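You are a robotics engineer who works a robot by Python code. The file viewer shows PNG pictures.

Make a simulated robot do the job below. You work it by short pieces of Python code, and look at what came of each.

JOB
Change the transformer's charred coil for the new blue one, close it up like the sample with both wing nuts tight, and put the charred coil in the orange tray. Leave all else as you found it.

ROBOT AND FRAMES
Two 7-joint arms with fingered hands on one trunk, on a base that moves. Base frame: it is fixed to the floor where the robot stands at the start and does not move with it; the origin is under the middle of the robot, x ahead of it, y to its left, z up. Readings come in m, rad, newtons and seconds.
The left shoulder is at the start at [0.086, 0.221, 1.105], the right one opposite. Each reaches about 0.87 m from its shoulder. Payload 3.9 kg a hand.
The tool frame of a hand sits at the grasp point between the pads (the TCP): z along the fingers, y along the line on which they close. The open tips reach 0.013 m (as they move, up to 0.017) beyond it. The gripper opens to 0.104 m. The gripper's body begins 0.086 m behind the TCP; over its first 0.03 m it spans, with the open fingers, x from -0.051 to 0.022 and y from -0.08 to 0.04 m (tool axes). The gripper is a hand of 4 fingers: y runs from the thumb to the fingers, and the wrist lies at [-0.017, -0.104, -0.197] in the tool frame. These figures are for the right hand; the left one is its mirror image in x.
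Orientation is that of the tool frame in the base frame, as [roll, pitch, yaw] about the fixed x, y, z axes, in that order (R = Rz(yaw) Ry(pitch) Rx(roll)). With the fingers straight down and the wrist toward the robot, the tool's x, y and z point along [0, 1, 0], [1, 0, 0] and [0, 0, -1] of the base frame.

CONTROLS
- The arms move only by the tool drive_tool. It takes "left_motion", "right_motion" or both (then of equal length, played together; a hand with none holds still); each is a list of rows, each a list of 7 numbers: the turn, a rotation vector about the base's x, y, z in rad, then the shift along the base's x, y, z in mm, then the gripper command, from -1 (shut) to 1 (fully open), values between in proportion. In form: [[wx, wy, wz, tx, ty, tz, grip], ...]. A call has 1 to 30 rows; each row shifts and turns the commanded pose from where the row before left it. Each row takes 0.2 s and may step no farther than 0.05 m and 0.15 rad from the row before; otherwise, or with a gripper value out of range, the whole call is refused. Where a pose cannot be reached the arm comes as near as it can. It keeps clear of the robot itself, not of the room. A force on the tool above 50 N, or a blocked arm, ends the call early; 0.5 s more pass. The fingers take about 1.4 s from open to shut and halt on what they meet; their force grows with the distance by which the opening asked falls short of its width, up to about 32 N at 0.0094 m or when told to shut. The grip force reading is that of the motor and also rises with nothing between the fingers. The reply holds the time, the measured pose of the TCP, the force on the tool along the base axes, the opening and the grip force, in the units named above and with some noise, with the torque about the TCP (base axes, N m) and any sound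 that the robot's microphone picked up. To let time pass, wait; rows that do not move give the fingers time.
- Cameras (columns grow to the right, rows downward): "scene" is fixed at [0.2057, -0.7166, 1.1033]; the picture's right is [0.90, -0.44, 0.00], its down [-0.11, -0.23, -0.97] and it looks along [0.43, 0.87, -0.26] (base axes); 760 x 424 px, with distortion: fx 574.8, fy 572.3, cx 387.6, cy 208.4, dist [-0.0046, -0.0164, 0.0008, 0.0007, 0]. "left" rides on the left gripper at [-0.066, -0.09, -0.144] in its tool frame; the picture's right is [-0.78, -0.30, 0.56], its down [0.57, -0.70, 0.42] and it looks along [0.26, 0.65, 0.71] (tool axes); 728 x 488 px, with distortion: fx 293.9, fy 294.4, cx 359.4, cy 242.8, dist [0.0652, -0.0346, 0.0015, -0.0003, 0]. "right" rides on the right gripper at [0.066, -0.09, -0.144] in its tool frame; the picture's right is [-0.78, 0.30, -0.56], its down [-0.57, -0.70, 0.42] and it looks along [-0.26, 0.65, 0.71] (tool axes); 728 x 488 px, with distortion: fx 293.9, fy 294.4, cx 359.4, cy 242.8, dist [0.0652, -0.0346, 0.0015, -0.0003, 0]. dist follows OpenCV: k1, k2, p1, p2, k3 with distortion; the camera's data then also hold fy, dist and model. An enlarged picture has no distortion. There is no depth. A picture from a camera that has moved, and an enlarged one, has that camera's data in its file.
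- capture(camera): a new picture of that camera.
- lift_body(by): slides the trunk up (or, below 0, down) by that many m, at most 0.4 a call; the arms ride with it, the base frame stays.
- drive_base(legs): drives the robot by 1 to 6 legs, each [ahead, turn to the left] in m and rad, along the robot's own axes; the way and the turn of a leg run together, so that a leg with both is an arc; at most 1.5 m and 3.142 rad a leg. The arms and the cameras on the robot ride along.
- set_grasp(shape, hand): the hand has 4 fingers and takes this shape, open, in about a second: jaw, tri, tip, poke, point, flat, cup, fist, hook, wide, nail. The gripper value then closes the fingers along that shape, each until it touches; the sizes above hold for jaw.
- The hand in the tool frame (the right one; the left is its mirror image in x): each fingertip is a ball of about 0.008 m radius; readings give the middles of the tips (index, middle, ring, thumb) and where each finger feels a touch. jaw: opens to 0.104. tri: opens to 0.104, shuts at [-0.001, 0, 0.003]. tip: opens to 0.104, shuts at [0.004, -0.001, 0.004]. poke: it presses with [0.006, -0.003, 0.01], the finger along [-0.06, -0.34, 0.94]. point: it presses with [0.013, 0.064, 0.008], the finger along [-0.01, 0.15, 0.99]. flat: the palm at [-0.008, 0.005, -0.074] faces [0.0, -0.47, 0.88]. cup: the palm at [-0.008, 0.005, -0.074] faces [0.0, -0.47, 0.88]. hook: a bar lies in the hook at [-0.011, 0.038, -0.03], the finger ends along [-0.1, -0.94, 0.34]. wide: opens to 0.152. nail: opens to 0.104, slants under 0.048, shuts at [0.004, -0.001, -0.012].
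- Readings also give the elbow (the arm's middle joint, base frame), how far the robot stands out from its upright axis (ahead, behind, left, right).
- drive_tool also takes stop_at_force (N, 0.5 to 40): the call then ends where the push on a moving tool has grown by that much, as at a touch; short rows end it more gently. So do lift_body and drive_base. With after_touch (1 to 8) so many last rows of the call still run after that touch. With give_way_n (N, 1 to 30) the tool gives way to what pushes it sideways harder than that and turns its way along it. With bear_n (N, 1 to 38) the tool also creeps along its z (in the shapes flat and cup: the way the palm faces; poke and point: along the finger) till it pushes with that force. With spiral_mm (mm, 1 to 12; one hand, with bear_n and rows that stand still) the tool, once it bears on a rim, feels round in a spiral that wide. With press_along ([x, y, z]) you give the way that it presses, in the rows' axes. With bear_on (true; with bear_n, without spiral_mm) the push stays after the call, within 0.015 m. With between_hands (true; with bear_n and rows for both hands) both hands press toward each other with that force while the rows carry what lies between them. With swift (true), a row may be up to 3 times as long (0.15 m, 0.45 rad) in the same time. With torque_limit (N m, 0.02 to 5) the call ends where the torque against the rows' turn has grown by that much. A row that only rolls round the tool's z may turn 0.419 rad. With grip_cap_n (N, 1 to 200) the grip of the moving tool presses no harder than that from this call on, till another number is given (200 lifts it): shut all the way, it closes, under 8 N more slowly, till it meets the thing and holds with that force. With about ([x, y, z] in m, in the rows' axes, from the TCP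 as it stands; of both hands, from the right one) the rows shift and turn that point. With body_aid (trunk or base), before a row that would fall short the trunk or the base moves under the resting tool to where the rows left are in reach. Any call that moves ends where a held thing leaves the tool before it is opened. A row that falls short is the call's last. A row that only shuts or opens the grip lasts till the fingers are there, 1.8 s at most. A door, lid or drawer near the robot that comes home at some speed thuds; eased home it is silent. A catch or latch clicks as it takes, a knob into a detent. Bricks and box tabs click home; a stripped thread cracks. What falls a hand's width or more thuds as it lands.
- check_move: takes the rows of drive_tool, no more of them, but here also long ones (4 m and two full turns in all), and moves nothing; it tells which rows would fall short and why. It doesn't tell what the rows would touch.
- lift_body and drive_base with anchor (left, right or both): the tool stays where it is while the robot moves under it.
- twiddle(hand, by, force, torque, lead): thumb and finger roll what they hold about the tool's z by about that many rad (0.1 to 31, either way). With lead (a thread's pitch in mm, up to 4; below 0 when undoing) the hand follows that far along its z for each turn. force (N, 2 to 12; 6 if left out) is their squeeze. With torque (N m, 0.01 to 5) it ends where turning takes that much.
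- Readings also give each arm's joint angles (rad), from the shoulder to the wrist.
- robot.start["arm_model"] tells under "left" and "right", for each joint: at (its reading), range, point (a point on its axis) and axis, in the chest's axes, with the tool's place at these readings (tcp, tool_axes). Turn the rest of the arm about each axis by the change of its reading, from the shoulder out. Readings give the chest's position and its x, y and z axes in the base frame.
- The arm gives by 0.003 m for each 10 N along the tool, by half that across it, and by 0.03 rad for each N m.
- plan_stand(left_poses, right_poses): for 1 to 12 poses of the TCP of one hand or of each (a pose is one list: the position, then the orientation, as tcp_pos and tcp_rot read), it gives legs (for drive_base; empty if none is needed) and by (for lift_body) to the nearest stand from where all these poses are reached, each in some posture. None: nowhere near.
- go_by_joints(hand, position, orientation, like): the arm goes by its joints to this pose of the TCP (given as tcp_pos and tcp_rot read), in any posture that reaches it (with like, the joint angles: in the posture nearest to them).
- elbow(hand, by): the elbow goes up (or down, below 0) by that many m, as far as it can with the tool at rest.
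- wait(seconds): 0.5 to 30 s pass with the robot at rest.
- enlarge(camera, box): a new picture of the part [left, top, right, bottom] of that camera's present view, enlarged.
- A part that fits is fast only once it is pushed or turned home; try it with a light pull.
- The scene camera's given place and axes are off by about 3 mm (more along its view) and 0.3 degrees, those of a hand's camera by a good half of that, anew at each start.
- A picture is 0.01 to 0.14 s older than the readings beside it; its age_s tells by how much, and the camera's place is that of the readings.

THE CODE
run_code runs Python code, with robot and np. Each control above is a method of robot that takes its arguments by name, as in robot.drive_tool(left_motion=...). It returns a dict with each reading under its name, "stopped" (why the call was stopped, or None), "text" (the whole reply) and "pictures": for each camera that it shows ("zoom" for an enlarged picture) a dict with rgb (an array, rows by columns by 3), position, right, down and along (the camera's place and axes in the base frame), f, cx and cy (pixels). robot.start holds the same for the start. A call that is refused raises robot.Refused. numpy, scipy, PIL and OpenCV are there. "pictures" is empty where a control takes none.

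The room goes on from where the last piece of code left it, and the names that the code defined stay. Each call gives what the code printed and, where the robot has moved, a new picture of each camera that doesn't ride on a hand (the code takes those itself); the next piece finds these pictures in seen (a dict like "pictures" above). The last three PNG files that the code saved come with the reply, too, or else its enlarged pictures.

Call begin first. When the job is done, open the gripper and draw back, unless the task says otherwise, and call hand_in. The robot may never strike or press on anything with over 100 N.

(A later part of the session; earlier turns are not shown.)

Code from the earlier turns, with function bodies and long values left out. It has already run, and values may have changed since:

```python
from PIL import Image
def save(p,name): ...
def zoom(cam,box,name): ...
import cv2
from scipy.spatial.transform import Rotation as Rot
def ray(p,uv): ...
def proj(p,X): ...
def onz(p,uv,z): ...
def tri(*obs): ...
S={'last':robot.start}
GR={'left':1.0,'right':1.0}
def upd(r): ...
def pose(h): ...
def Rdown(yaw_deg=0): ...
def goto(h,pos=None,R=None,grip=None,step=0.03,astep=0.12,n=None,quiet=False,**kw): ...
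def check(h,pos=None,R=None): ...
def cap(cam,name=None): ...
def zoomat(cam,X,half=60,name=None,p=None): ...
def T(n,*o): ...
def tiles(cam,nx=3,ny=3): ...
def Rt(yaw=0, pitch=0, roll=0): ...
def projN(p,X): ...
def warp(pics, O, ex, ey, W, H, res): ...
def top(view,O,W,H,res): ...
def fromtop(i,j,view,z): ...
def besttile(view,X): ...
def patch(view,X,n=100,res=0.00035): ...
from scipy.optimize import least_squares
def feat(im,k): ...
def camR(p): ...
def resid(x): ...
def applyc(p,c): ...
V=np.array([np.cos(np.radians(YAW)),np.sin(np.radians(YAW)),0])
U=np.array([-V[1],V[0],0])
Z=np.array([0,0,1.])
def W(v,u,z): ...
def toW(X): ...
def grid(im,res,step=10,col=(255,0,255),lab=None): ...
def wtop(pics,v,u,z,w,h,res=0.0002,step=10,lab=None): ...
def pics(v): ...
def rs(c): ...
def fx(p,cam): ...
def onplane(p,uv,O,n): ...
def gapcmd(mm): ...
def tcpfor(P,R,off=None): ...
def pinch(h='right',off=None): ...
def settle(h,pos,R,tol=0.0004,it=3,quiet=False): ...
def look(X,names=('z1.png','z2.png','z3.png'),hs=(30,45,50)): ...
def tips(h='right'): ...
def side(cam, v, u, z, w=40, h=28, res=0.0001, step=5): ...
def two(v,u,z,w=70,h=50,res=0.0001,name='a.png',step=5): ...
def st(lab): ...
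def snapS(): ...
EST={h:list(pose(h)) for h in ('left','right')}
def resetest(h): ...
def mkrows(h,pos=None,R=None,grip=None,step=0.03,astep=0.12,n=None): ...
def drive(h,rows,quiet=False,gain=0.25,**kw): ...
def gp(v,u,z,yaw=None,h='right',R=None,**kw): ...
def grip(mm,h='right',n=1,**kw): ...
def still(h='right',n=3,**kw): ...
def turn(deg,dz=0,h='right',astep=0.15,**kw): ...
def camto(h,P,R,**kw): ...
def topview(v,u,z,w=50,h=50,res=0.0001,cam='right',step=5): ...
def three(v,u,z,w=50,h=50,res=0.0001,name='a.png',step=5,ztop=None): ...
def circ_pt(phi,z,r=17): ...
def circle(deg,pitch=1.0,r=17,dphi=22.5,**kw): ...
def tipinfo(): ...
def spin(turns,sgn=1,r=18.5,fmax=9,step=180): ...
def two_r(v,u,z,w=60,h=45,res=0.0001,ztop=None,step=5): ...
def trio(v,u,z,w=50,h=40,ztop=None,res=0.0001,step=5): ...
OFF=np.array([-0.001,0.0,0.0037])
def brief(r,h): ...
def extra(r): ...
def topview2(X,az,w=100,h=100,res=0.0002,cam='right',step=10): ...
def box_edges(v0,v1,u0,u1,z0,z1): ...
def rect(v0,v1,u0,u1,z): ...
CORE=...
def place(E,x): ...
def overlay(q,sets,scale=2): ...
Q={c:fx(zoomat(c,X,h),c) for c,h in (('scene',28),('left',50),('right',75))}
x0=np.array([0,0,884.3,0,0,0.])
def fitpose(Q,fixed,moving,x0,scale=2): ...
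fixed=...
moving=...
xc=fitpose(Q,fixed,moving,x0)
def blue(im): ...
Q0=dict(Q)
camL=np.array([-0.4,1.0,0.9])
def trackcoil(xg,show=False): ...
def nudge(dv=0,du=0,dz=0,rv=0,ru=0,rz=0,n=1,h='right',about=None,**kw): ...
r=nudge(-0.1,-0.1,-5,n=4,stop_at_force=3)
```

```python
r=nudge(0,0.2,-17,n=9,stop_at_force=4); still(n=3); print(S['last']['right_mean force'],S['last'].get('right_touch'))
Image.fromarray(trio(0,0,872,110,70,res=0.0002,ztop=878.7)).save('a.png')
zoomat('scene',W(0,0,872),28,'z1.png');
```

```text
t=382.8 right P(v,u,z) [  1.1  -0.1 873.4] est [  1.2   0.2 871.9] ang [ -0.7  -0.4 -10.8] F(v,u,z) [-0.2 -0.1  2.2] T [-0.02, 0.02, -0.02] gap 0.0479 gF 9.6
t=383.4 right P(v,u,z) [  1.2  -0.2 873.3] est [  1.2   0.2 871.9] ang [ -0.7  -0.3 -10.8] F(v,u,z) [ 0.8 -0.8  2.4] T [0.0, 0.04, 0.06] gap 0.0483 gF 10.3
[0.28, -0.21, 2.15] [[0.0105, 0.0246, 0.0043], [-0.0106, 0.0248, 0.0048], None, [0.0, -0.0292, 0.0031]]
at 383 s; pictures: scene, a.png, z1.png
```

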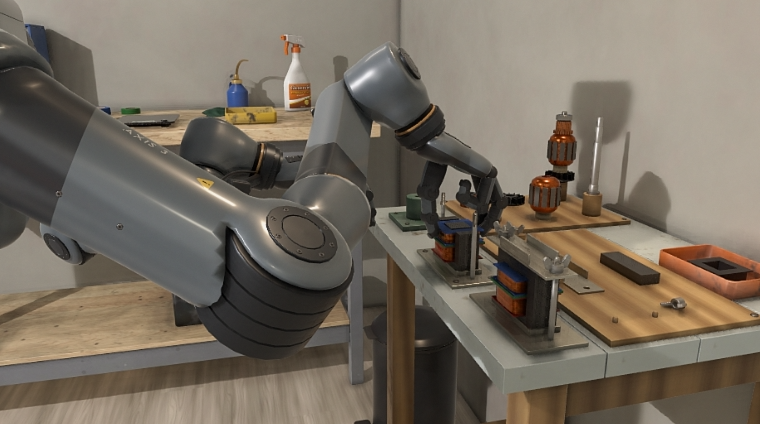

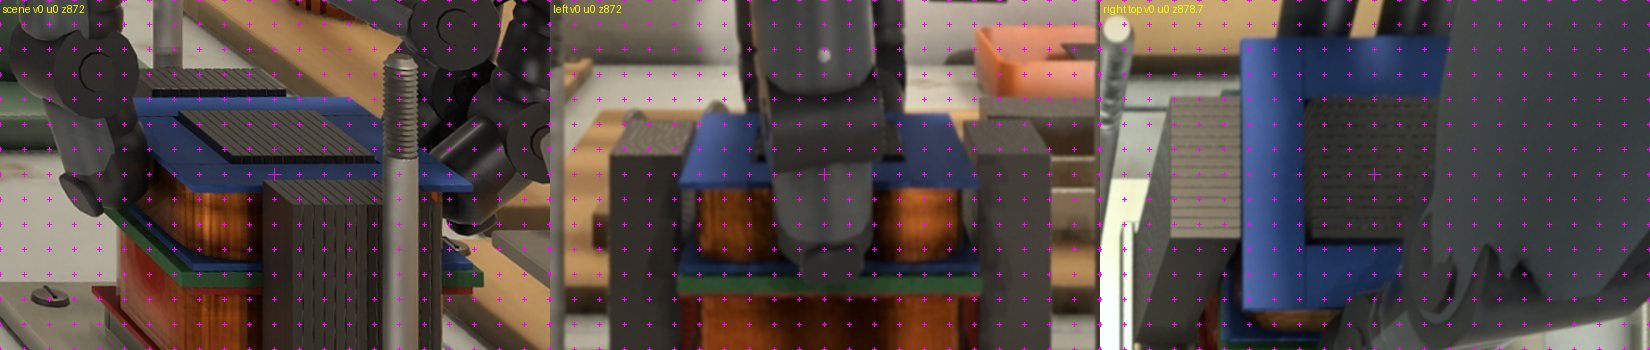

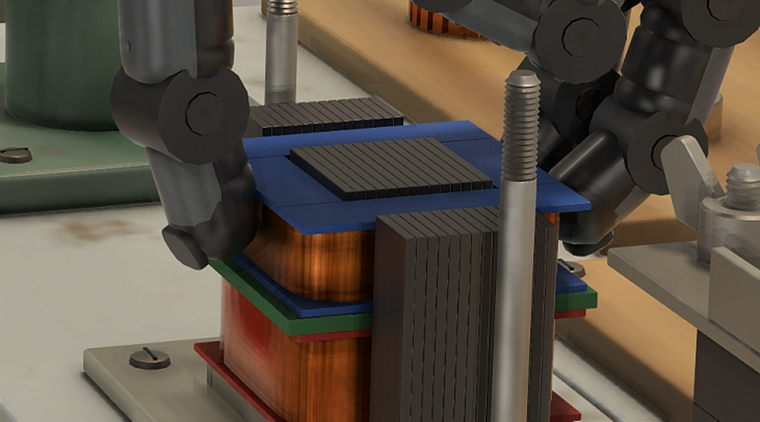

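```python
drive('right',[[0,0,0,0,0,0,gapcmd(m)] for m in (52,56,60,64,68)])
p=toW(pinch()); gp(p[0],p[1],905,-11,step=0.008); gp(0,0,960,-11)
gp(190,-125,950,-11,grip=gapcmd(44))
ims=[topview(202,-96.5,842,120,60,0.00015,step=5)]
gp(200.5,-96.5,900,-11); gp(200.5,-96.5,865,-11)
r=gp(200.5,-96.5,838.5,-11,step=0.005,stop_at_force=3); print(tips())
ims.append(topview(202,-96.5,842,120,60,0.00015,step=5))
Image.fromarray(np.hstack(ims)).save('a.png'); zoomat('scene',W(202,-96.5,840),40,'z1.png');
```

```text
t=385.8 right P(v,u,z) [  1.3   1.4 872.9] est [  1.2   0.2 871.9] ang [ -0.7  -0.3 -10.8] F(v,u,z) [-0.6 -0.  -0.1] T [0.0, 0.0, 0.01] gap 0.0702 gF 0.0
t=387.1 right P(v,u,z) [  1.5   2.6 904.4] est [  1.4   1.7 904.8] ang [  0.3  -0.3 -11.4] F(v,u,z) [0.4 0.6 0.9] T [0.05, 0.0, 0.0] gap 0.0707 gF 0.1
t=388.1 right P(v,u,z) [  0.2  -1.3 959.2] est [  0.1  -0.3 959.8] ang [  0.1  -0.1 -10.9] F(v,u,z) [-0.2 -1.2  0.1] T [0.01, 0.04, 0.01] gap 0.0707 gF 0.0
t=390.2 right P(v,u,z) [ 189.6 -124.4  950.6] est [ 189.9 -124.8  950.1] ang [  0.1   0.1 -10.9] F(v,u,z) [ 0.1  0.4 -0.4] T [0.01, 0.01, 0.01] gap 0.0454 gF 0.1
t=391.1 right P(v,u,z) [201.4 -94.6 899.5] est [200.7 -96.  899.9] ang [  0.   -0.1 -10.9] F(v,u,z) [ 0.6 -0.6 -0.2] T [0.05, -0.02, -0.03] gap 0.0454 gF 0.0
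t=391.8 right P(v,u,z) [201.5 -97.  863.4] est [200.7 -96.6 864.6] ang [  0.   -0.1 -10.9] F(v,u,z) [ 0.6 -0.3 -0.5] T [0.0, 0.0, -0.03] gap 0.0454 gF 0.0
t=393.5 right P(v,u,z) [199.  -96.  838.3] est [200.1 -96.4 838.5] ang [  0.   -0.1 -10.9] F(v,u,z) [ 0.4  0.4 -0.6] T [-0.01, 0.02, -0.01] gap 0.0454 gF 0.0
[[229.7, -84.9, 838.6], [228.6, -105.7, 838.9], [167.6, -95.1, 839.4]]
at 393 s; pictures: scene, a.png, z1.png
```

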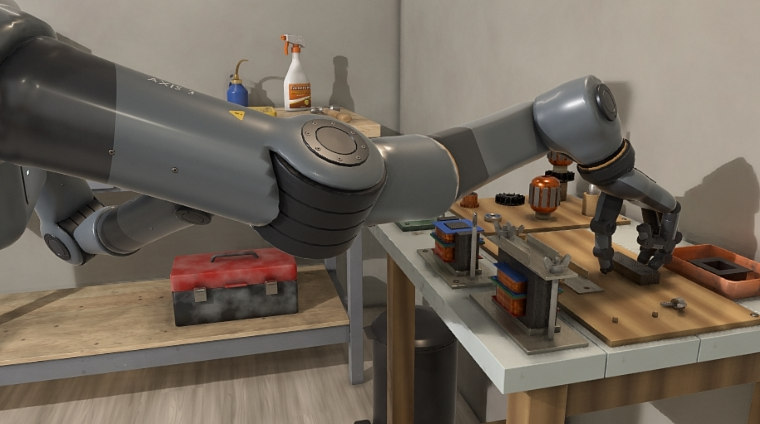

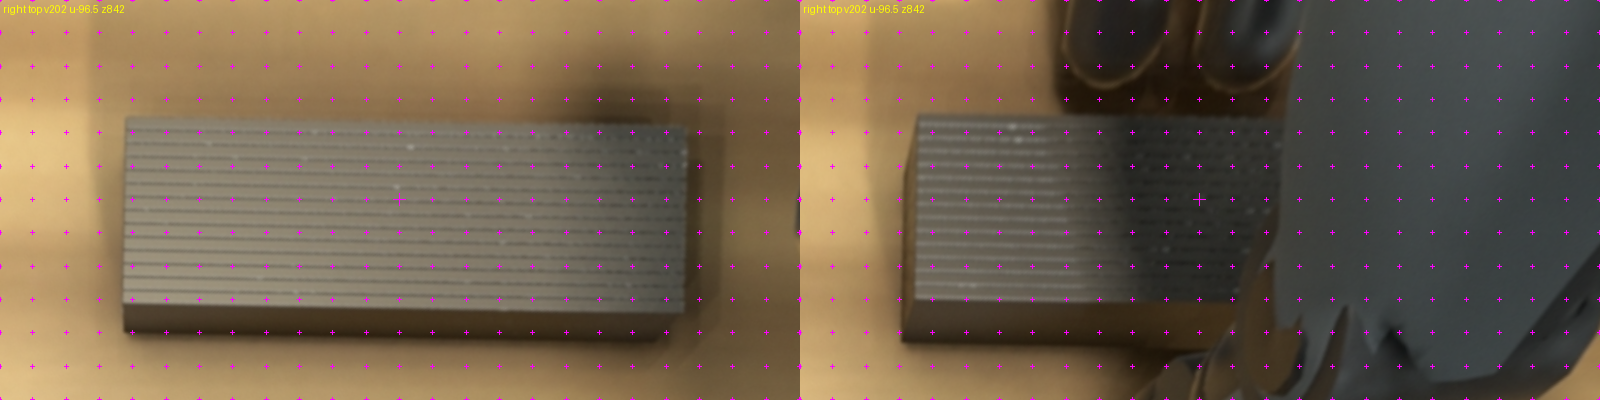

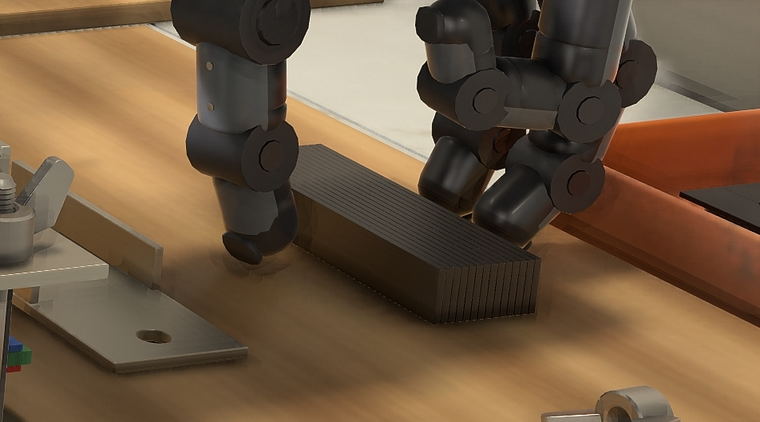

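```python
r=grip(None,grip_cap_n=16); still(n=3); print(tips(),S['last'].get('right_touch'))
r=drive('right',[[0,0,0,0,0,4,-1]]*4,stop_at_force=8,gain=0); still(n=3); print(S['last']['right_mean force'],S['last'].get('right_touch'))
gp(200,-96,950,-11,step=0.015); gp(0,0,950,-11,step=0.02); gp(0,0,915,-11,step=0.01); gp(0,0,896,-11,step=0.004,stop_at_force=3)
YOKE=box_edges(-14,14,-42,42,0,14)
X=W(0,0,885)
Q={c:fx(zoomat(c,X,h),c) for c,h in (('scene',28),('left',55),('right',80))}
x0=np.array([0,0,885.3,0,0,0.])
for c in Q: Image.fromarray(overlay(Q[c],[(CORE,(0,255,0)),(place(YOKE,x0),(255,255,0))])).save(f'o_{c}.png')
```

```text
t=395.4 right P(v,u,z) [199.3 -95.8 837.9] est [200.1 -96.4 838.5] ang [  0.   -0.2 -10.9] F(v,u,z) [-0.7  0.4  0.1] T [-0.03, -0.05, -0.03] gap 0.024 gF 16.0
t=396.1 right P(v,u,z) [199.3 -95.8 837.9] est [200.1 -96.4 838.5] ang [  0.   -0.2 -10.9] F(v,u,z) [ 0.5 -0.1 -0.6] T [-0.05, -0.05, 0.01] gap 0.0241 gF 16.0
[[218.2, -86.5, 837.7], [218.3, -105.7, 837.5], [178.7, -94.0, 838.8]] [[0.0087, 0.0145, 0.0049], [-0.0112, 0.0142, 0.004], None, [0.0007, -0.0134, 0.0034]]
t=397.3 right P(v,u,z) [200.6 -97.2 854.7] est [200.1 -96.4 854.5] ang [  0.   -0.1 -10.9] F(v,u,z) [ 0.6 -0.2 -2.6] T [0.03, 0.03, 0.01] gap 0.0238 gF 15.8
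t=398.0 right P(v,u,z) [200.7 -97.1 854.4] est [200.1 -96.4 854.5] ang [  0.   -0.1 -10.9] F(v,u,z) [ 0.4 -0.3 -1.9] T [0.01, 0.0, 0.01] gap 0.0238 gF 16.1
[-0.14, -0.06, -2.31] [[0.0095, 0.0138, 0.0044], [-0.0106, 0.0148, 0.004], None, [-0.0003, -0.0135, 0.0031]]
t=399.8 right P(v,u,z) [198.4 -97.1 949.5] est [199.6 -96.3 949.9] ang [  0.   -0.1 -10.9] F(v,u,z) [ 0.7  0.5 -2.1] T [0.03, -0.01, -0.01] gap 0.0238 gF 16.1
t=402.7 right P(v,u,z) [ -0.6   0.  949.7] est [ -0.2   0.  949.9] ang [  0.   -0.2 -10.9] F(v,u,z) [ 0.1  0.4 -3.3] T [-0.02, 0.0, -0.03] gap 0.0238 gF 15.8
t=404.0 right P(v,u,z) [  0.8  -0.2 915. ] est [  0.2  -0.1 915. ] ang [  0.   -0.1 -10.9] F(v,u,z) [-0.1  0.7 -2.8] T [-0.03, 0.0, -0.01] gap 0.0238 gF 16.0
t=405.4 right P(v,u,z) [  1.4  -0.  894.9] est [  0.3  -0.  895.7] ang [  0.   -0.1 -10.9] F(v,u,z) [ 0.2 -0.1 -3.3] T [0.0, -0.01, -0.01] gap 0.0224 gF 16.6
at 405 s; pictures: scene, o_scene.png, o_left.png, o_right.png
```

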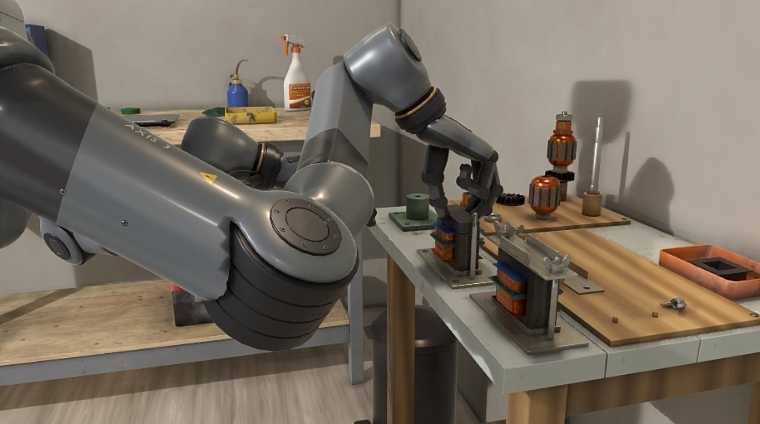

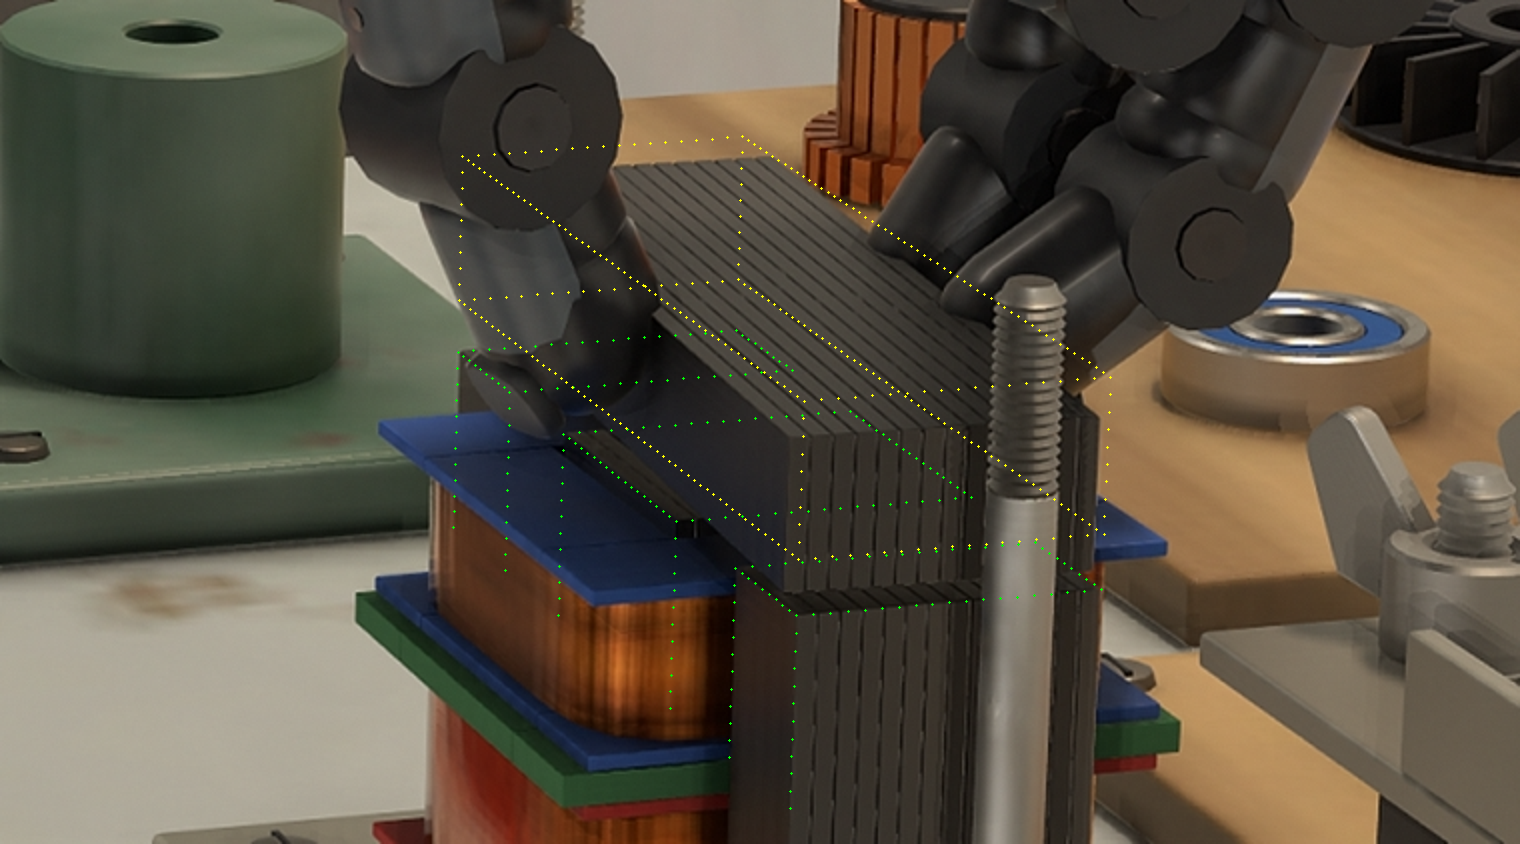

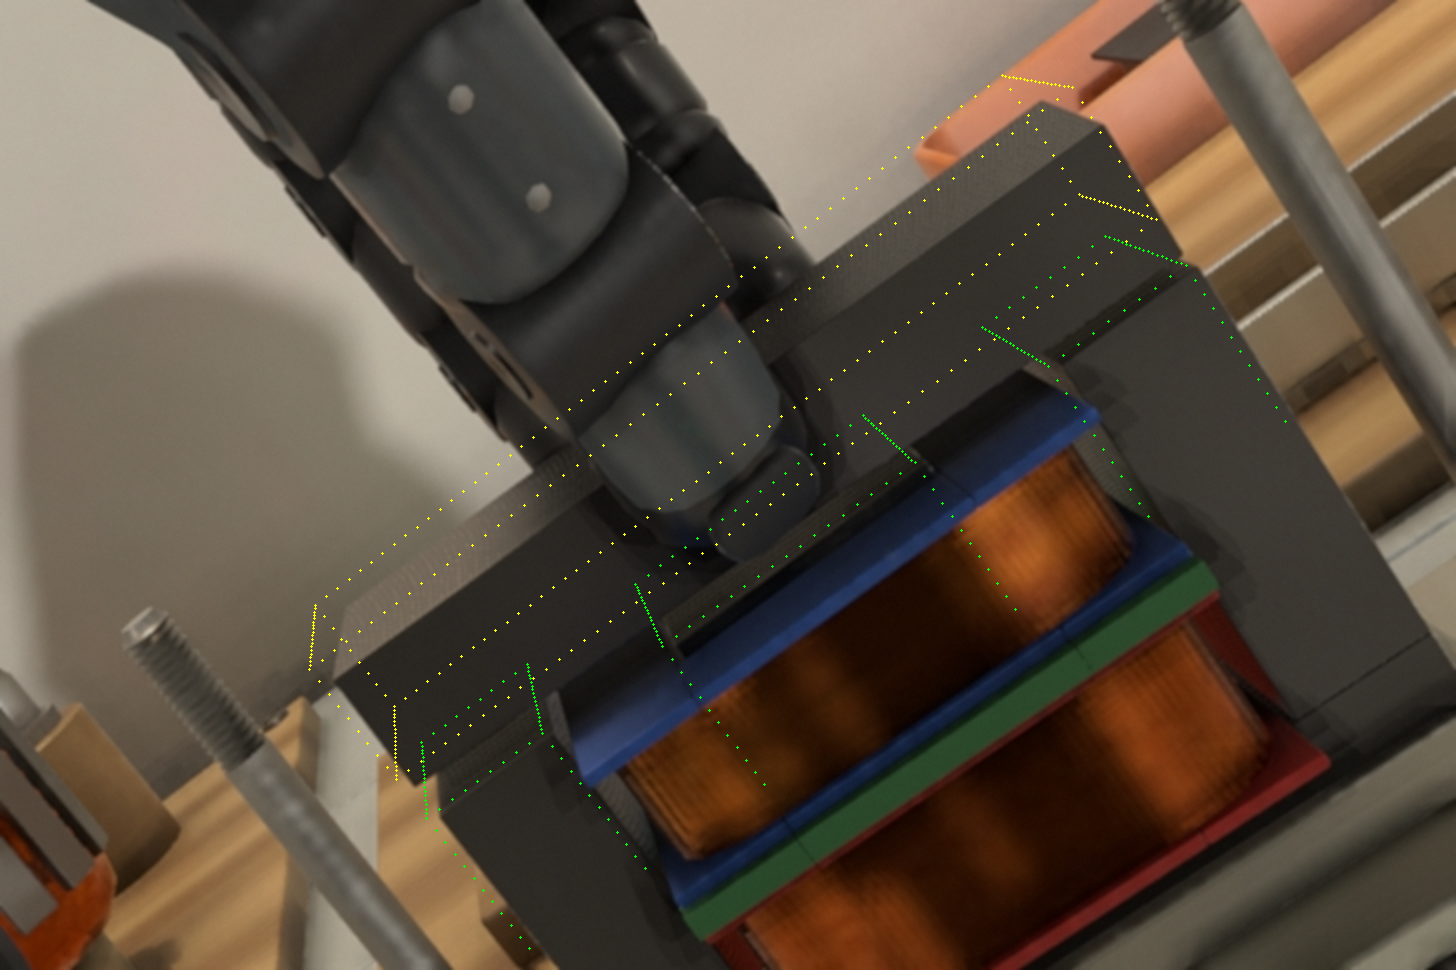

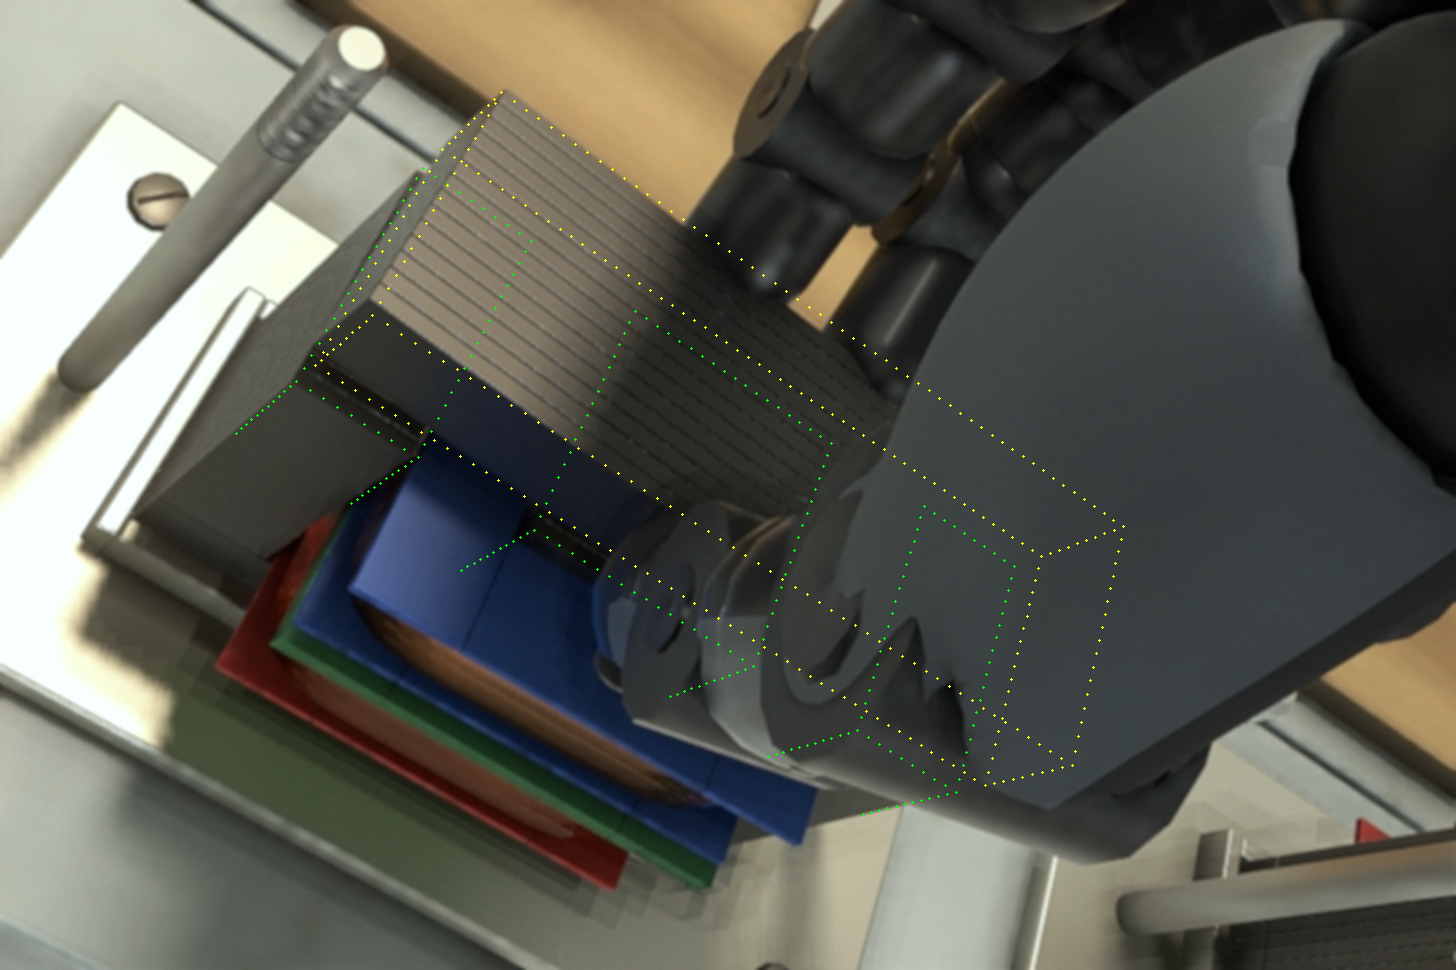

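```python
fixed={'left':[((-14,42,880.3),(441,813)),((-14,-42,880.3),(1199,266)),((-14,-14,880.3),(932,470)),((-14,14,880.3),(675,645))],
'right':[((14,42,880.3),(422,171)),((-14,42,880.3),(301,370)),((-14,28,880.3),(415,447))]}
moving={'scene':[((-14,-42,14),(791,437)),((-14,-42,0),(788,593)),((14,-42,14),(1098,412)),((14,-42,0),(1094,567)),((14,42,14),(766,155))],
'left':[((-14,42,14),(333,682)),((-14,42,0),(415,786)),((14,42,14),(345,608)),((14,-42,14),(1042,100)),((-14,-42,14),(1103,124)),((-14,-42,0),(1184,254))],
'right':[((14,42,14),(504,90)),((-14,42,14),(371,298)),((-14,42,0),(310,349))]}
xy=fitpose(Q,fixed,moving,x0)
```

```text
pose [  0.6    0.09 882.87   0.85  -0.4   -2.09] cam [-1.2  1.1  1.  -2.   0.2  3.1] res [0.1 0.3 0.3 0.2 0.1 0.3 0.  0.8 0.1 0.2 0.5 0.2 0.3 0.1 0.1 0.4 0.7 0.4 0.  0.1 0.5]
at 405 s; pictures: none, as the robot has not moved
```

```python
nudge(-0.6,-0.1,0,-0.8,0.4,2.1,n=2)
r=nudge(0,0,-5,n=5,stop_at_force=4); still(n=3); print(S['last']['right_mean force'])
def over3(sets,X,hs=(('scene',28),('left',55),('right',80))):
    Q={c:fx(zoomat(c,X,h),c) for c,h in hs}
    for c in Q: Image.fromarray(overlay(Q[c],sets)).save(f'o_{c}.png')
    return Q
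Q=over3([],W(0,0,885))
```

```text
t=406.1 right P(v,u,z) [  0.3   0.6 895.5] est [ -0.3  -0.1 895.7] ang [-0.7  0.1 -9.1] F(v,u,z) [ 0.2 -0.3 -2.5] T [-0.01, 0.02, 0.0] gap 0.0224 gF 15.9
t=407.4 right P(v,u,z) [  1.2  -1.1 892.8] est [ -0.3  -0.1 890.7] ang [-0.7  0.1 -9.1] F(v,u,z) [ 0.3  0.5 -2. ] T [0.0, 0.0, 0.01] gap 0.0229 gF 15.7
t=408.0 right P(v,u,z) [  1.5  -1.1 892.8] est [ -0.3  -0.1 890.7] ang [-0.7  0.1 -9.1] F(v,u,z) [-0.2  0.1 -3.3] T [0.0, 0.03, 0.01] gap 0.0229 gF 16.5
[-0.02, -0.08, -2.08]
at 408 s; pictures: scene, o_scene.png, o_left.png, o_right.png
```

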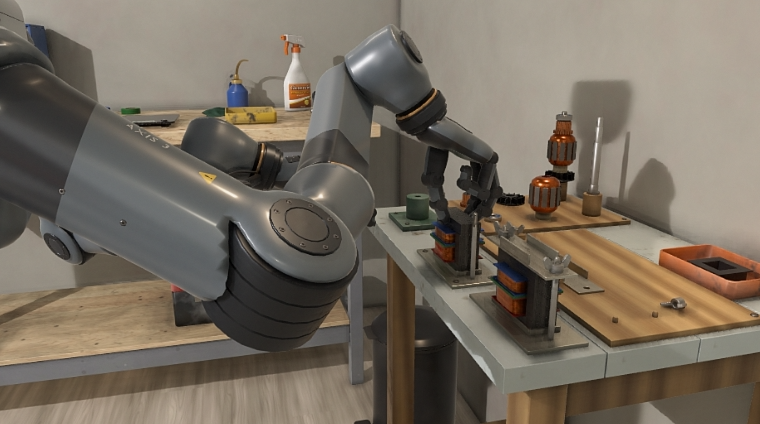

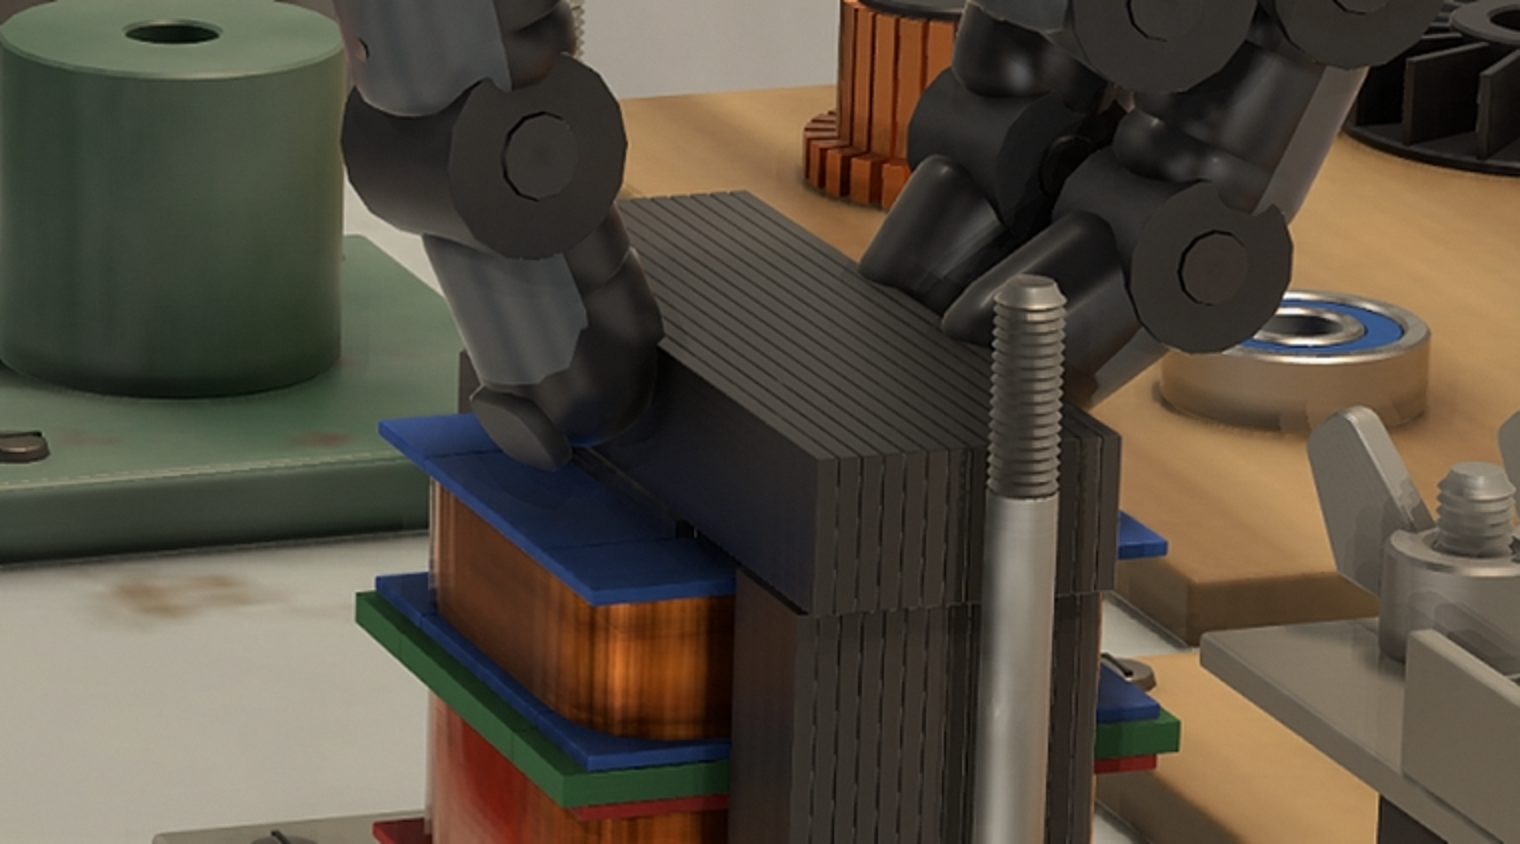

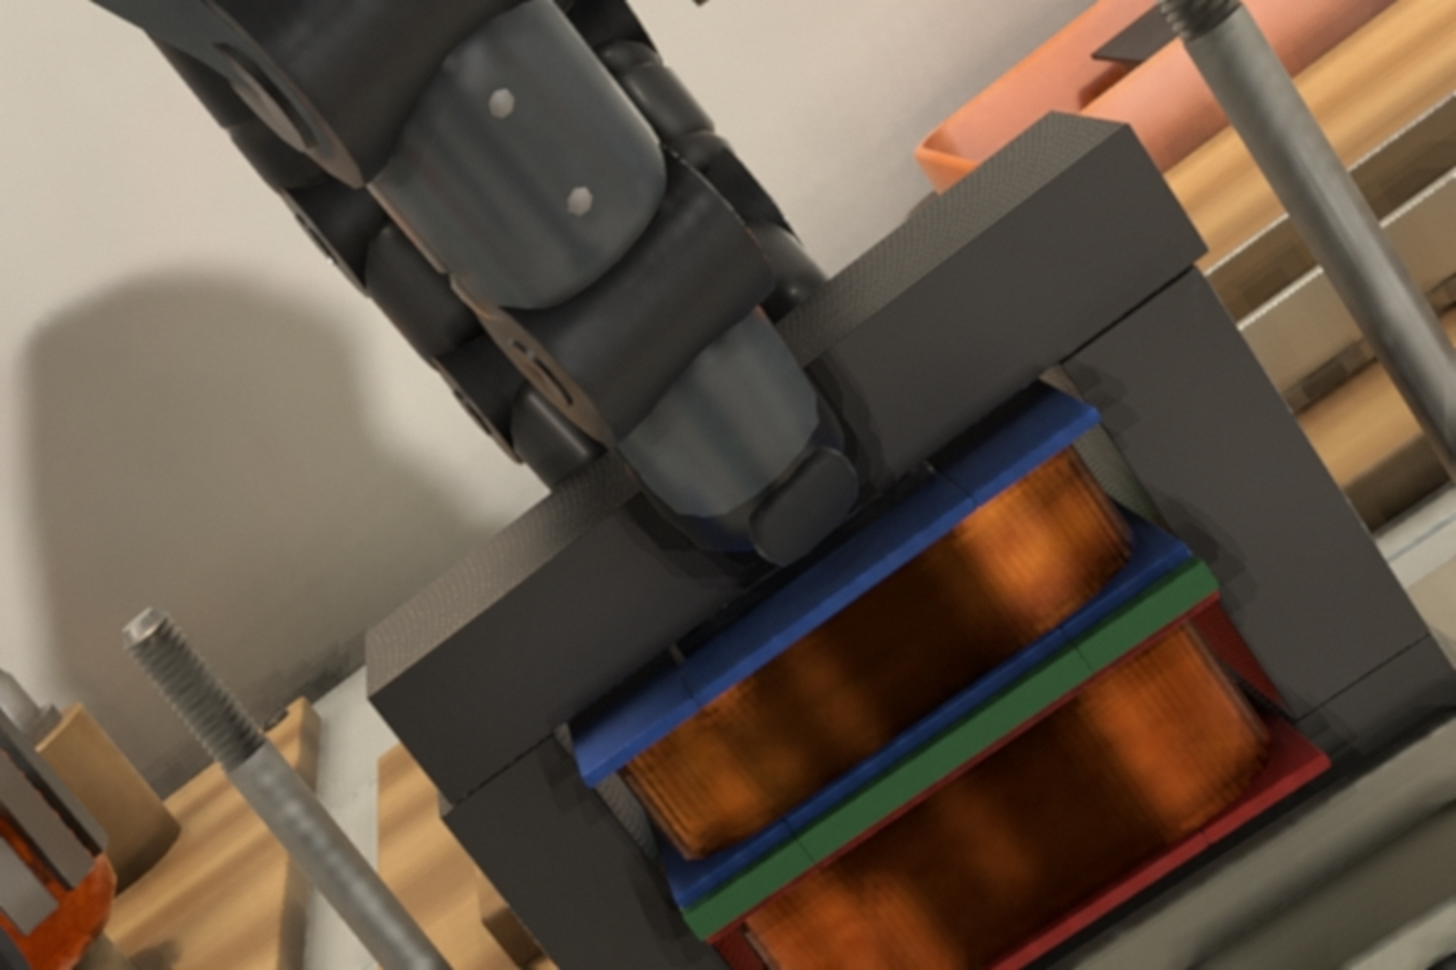

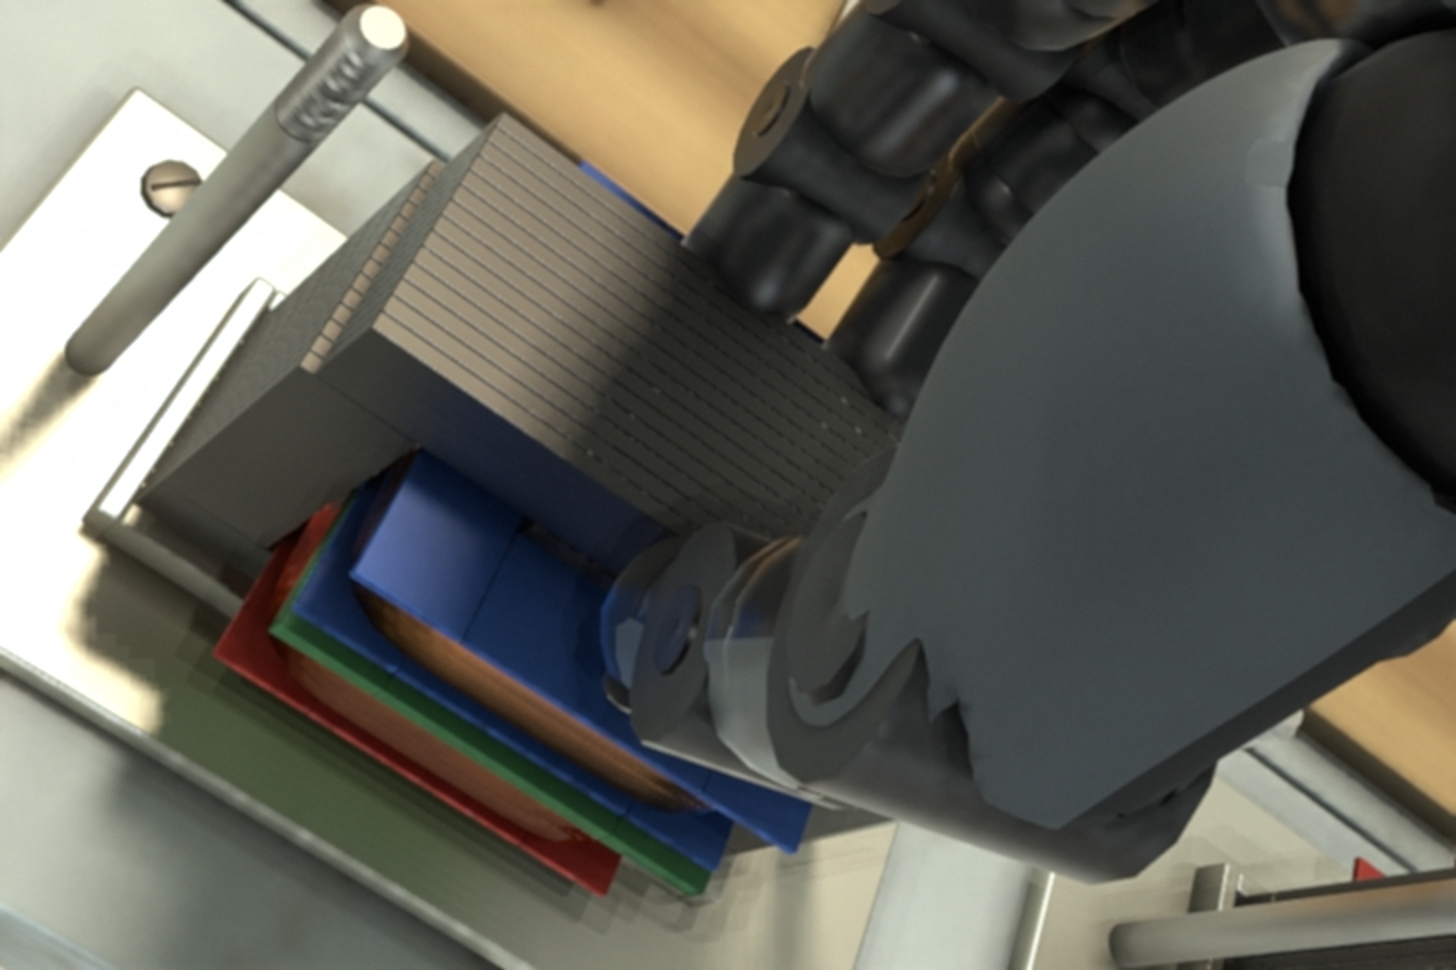

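```python
nudge(-0.6,1.5,0,n=1); 
def flush(name='a.png'):
    ims=[side('scene',0,-42,880,44,24,0.00008),side('left',-14,-42,880,24,24,0.00008),side('left',-14,42,880,24,24,0.00008),topview(0,42,880.3,24,24,0.00008) ]
    ims[3]=topview(-7,42,880.3,24,24,0.00008)
    return np.hstack([i[:299] for i in ims])
ims=[flush()]
nudge(0,0,-1.2,n=1); still(n=3); print(S['last']['right_mean force'])
ims.append(flush()); Image.fromarray(np.vstack(ims)).save('a.png')
```

```text
t=408.5 right P(v,u,z) [  0.5   0.4 892.3] est [ -0.9   1.4 890.7] ang [-0.7  0.1 -9.1] F(v,u,z) [ 0.3  0.4 -1.7] T [0.0, 0.02, -0.01] gap 0.0229 gF 16.6
t=408.8 right P(v,u,z) [  0.4   0.6 892.2] est [ -0.9   1.4 889.5] ang [-0.7  0.1 -9.1] F(v,u,z) [ 0.5 -0.8 -1. ] T [0.06, 0.0, -0.01] gap 0.0229 gF 15.7
t=409.5 right P(v,u,z) [  0.   -0.1 893. ] est [ -0.9   1.4 889.5] ang [-0.7  0.1 -9.1] F(v,u,z) [0.6 0.  0.3] T [-0.02, -0.01, 0.03] gap 0.023 gF 16.1
[0.54, -0.13, -0.18]
at 410 s; pictures: scene, a.png
```

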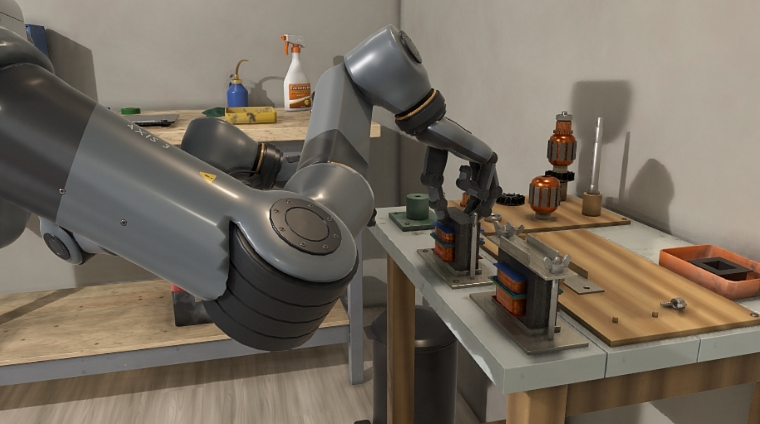

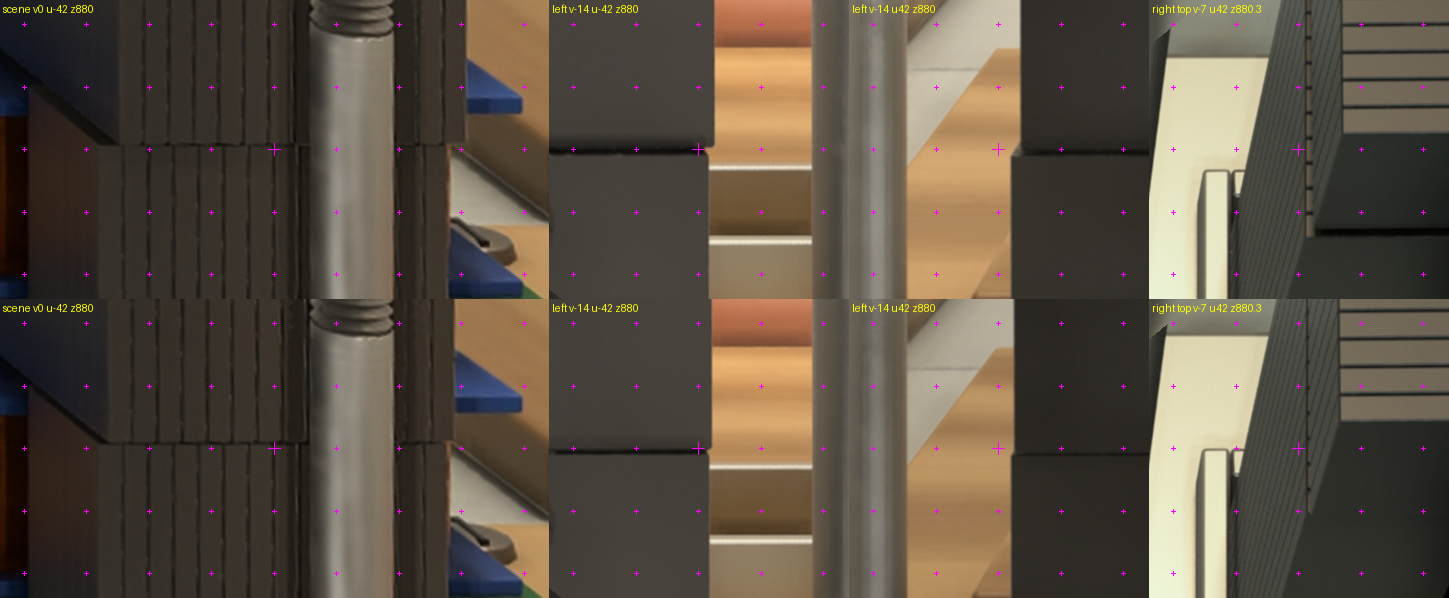

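```python
drive('right',[[0,0,0,0,0,0,gapcmd(m)] for m in (27,30,34,38,44)])
p=toW(pinch()); gp(p[0],p[1],915,-11,step=0.008); gp(0,0,955,-11)
Image.fromarray(flush()).save('b.png')
gp(110,-100,950,-11,grip=gapcmd(48))
ims=[topview(115.5,-77,831,150,60,0.0002,step=5)]
gp(114.5,-77,900,-11); gp(114.5,-77,868,-11)
r=gp(114.5,-77,838,-11,step=0.005,stop_at_force=3); print(tips())
ims.append(topview(115.5,-77,831,150,60,0.0002,step=5))
Image.fromarray(np.hstack(ims)).save('a.png')
```

```text
t=411.9 right P(v,u,z) [ -0.  -0. 891.] est [ -0.9   1.4 889.5] ang [-0.7  0.1 -9.1] F(v,u,z) [-0.4  0.2 -0.2] T [0.01, 0.02, 0.05] gap 0.0451 gF 0.1
t=413.2 right P(v,u,z) [ -0.2  -0.4 917.9] est [ -0.1  -0.1 915.7] ang [ -0.2   0.1 -10.9] F(v,u,z) [ 0.2 -0.1  0.2] T [-0.02, 0.04, -0.03] gap 0.0449 gF 0.0
t=414.0 right P(v,u,z) [ -2.   -2.5 957.4] est [ -0.5  -0.6 955.6] ang [  0.1  -0.  -11. ] F(v,u,z) [ 0.5  0.5 -0.3] T [0.02, -0.01, -0.01] gap 0.0449 gF 0.1
t=415.5 right P(v,u,z) [ 107.2 -100.8  950.9] est [ 109.3 -100.2  950.2] ang [  0.2   0.1 -10.9] F(v,u,z) [ 0.2 -0.3  0.2] T [0.01, -0.02, -0.01] gap 0.0497 gF 0.0
t=416.3 right P(v,u,z) [113.6 -77.9 899.1] est [114.3 -77.2 899.8] ang [  0.1  -0.  -11. ] F(v,u,z) [0.2 0.  0.2] T [0.02, -0.01, -0.03] gap 0.0497 gF 0.1
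t=417.2 right P(v,u,z) [114.2 -77.7 867. ] est [114.4 -77.2 867.7] ang [  0.1  -0.  -11. ] F(v,u,z) [ 0.5  0.1 -0.5] T [0.01, 0.0, 0.02] gap 0.0497 gF 0.0
t=418.8 right P(v,u,z) [114.5 -76.2 837.7] est [114.5 -76.8 837.9] ang [  0.1  -0.  -11. ] F(v,u,z) [ 0.   0.3 -0.4] T [0.01, -0.03, 0.01] gap 0.0497 gF 0.0
[[147.6, -66.2, 837.6], [147.7, -85.8, 836.8], [80.5, -74.8, 837.9]]
at 419 s; pictures: scene, b.png, a.png
```

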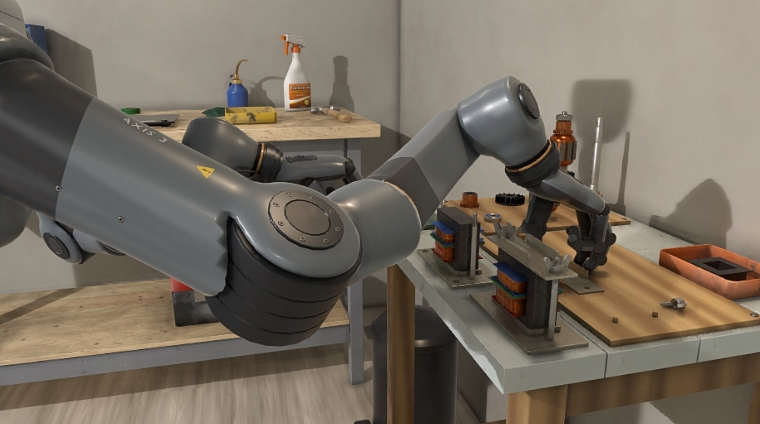

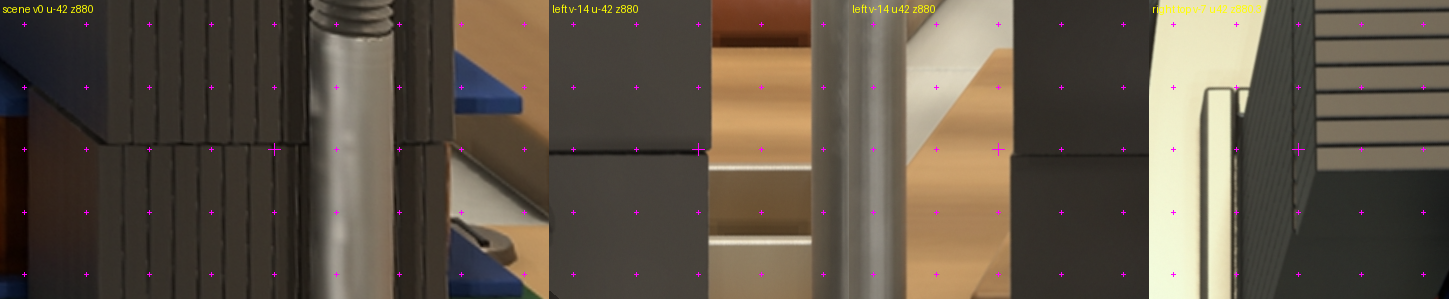

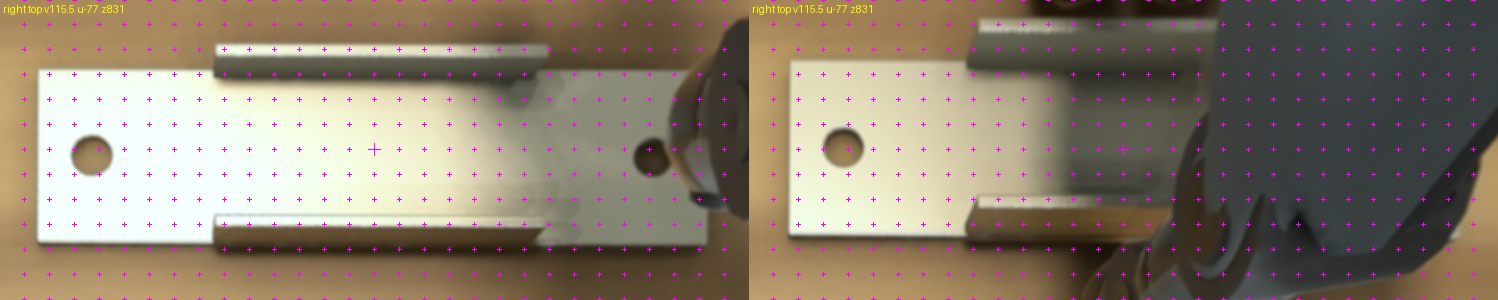

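```python
r=grip(None,grip_cap_n=12); still(n=3); print(tips(),S['last'].get('right_touch'))
r=drive('right',[[0,0,0,0,0,4,-1]]*4,stop_at_force=8,gain=0); still(n=3); print(S['last']['right_mean force'])
gp(114.5,-77,960,-11,step=0.015); gp(-0.5,0,960,-11,step=0.02); gp(-0.5,0,940,-11,step=0.01); gp(-0.5,0,926,-11,step=0.004,stop_at_force=3)
BARM=box_edges(-17.2,17.2,-67,67,0,3)
Q=over3([(place(BARM,np.array([0,0,916,0,0,0.])),(255,255,0))],W(0,0,910),(('scene',34),('left',72),('right',110)))
```

```text
t=420.5 right P(v,u,z) [114.8 -76.6 837.5] est [114.5 -76.8 837.9] ang [  0.1  -0.  -11. ] F(v,u,z) [-0.3  0.6  0.6] T [0.04, 0.01, 0.02] gap 0.0309 gF 11.8
t=421.3 right P(v,u,z) [114.8 -76.5 837.5] est [114.5 -76.8 837.9] ang [  0.1  -0.  -11. ] F(v,u,z) [-0.1 -0.5 -0.2] T [-0.01, -0.01, -0.03] gap 0.0307 gF 11.6
[[137.6, -66.4, 837.5], [137.7, -86.1, 837.7], [91.1, -75.9, 839.2]] [[0.0091, 0.0169, 0.0043], [-0.0112, 0.0168, 0.0037], None, [0.0009, -0.0175, 0.0027]]
t=422.5 right P(v,u,z) [115.4 -77.1 854.1] est [114.5 -76.8 853.9] ang [  0.1  -0.  -11. ] F(v,u,z) [-0.3 -0.1  0.2] T [0.05, 0.02, -0.02] gap 0.0306 gF 12.7
t=423.2 right P(v,u,z) [115.5 -77.  853.9] est [114.5 -76.8 853.9] ang [  0.1  -0.  -11. ] F(v,u,z) [ 0.2  0.  -0.2] T [0.02, -0.03, -0.01] gap 0.0306 gF 11.9
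[-0.01, 0.18, -0.66]
t=425.2 right P(v,u,z) [116.3 -75.1 959.6] est [115.  -76.5 959.9] ang [ -0.1   0.  -11.1] F(v,u,z) [-0.8  0.3 -0.5] T [0.02, 0.01, 0.01] gap 0.0299 gF 12.4
t=427.1 right P(v,u,z) [ -1.3   2.7 959.5] est [ -0.7   0.7 959.9] ang [ -0.2  -0.  -11.1] F(v,u,z) [ 0.2  0.  -1.4] T [-0.01, 0.02, -0.02] gap 0.0299 gF 12.7
t=428.0 right P(v,u,z) [ -0.5   0.4 941. ] est [ -0.5   0.1 940.3] ang [ -0.2   0.  -11.1] F(v,u,z) [-0.9 -1.  -0.8] T [0.0, 0.01, 0.02] gap 0.0299 gF 11.9
t=429.2 right P(v,u,z) [  1.4  -1.2 927. ] est [ -0.   -0.3 926.3] ang [ -0.2   0.  -11.1] F(v,u,z) [-0.8  0.3 -0.4] T [-0.04, 0.04, -0.02] gap 0.0299 gF 12.1
at 429 s; pictures: scene, o_scene.png, o_left.png, o_right.png
```

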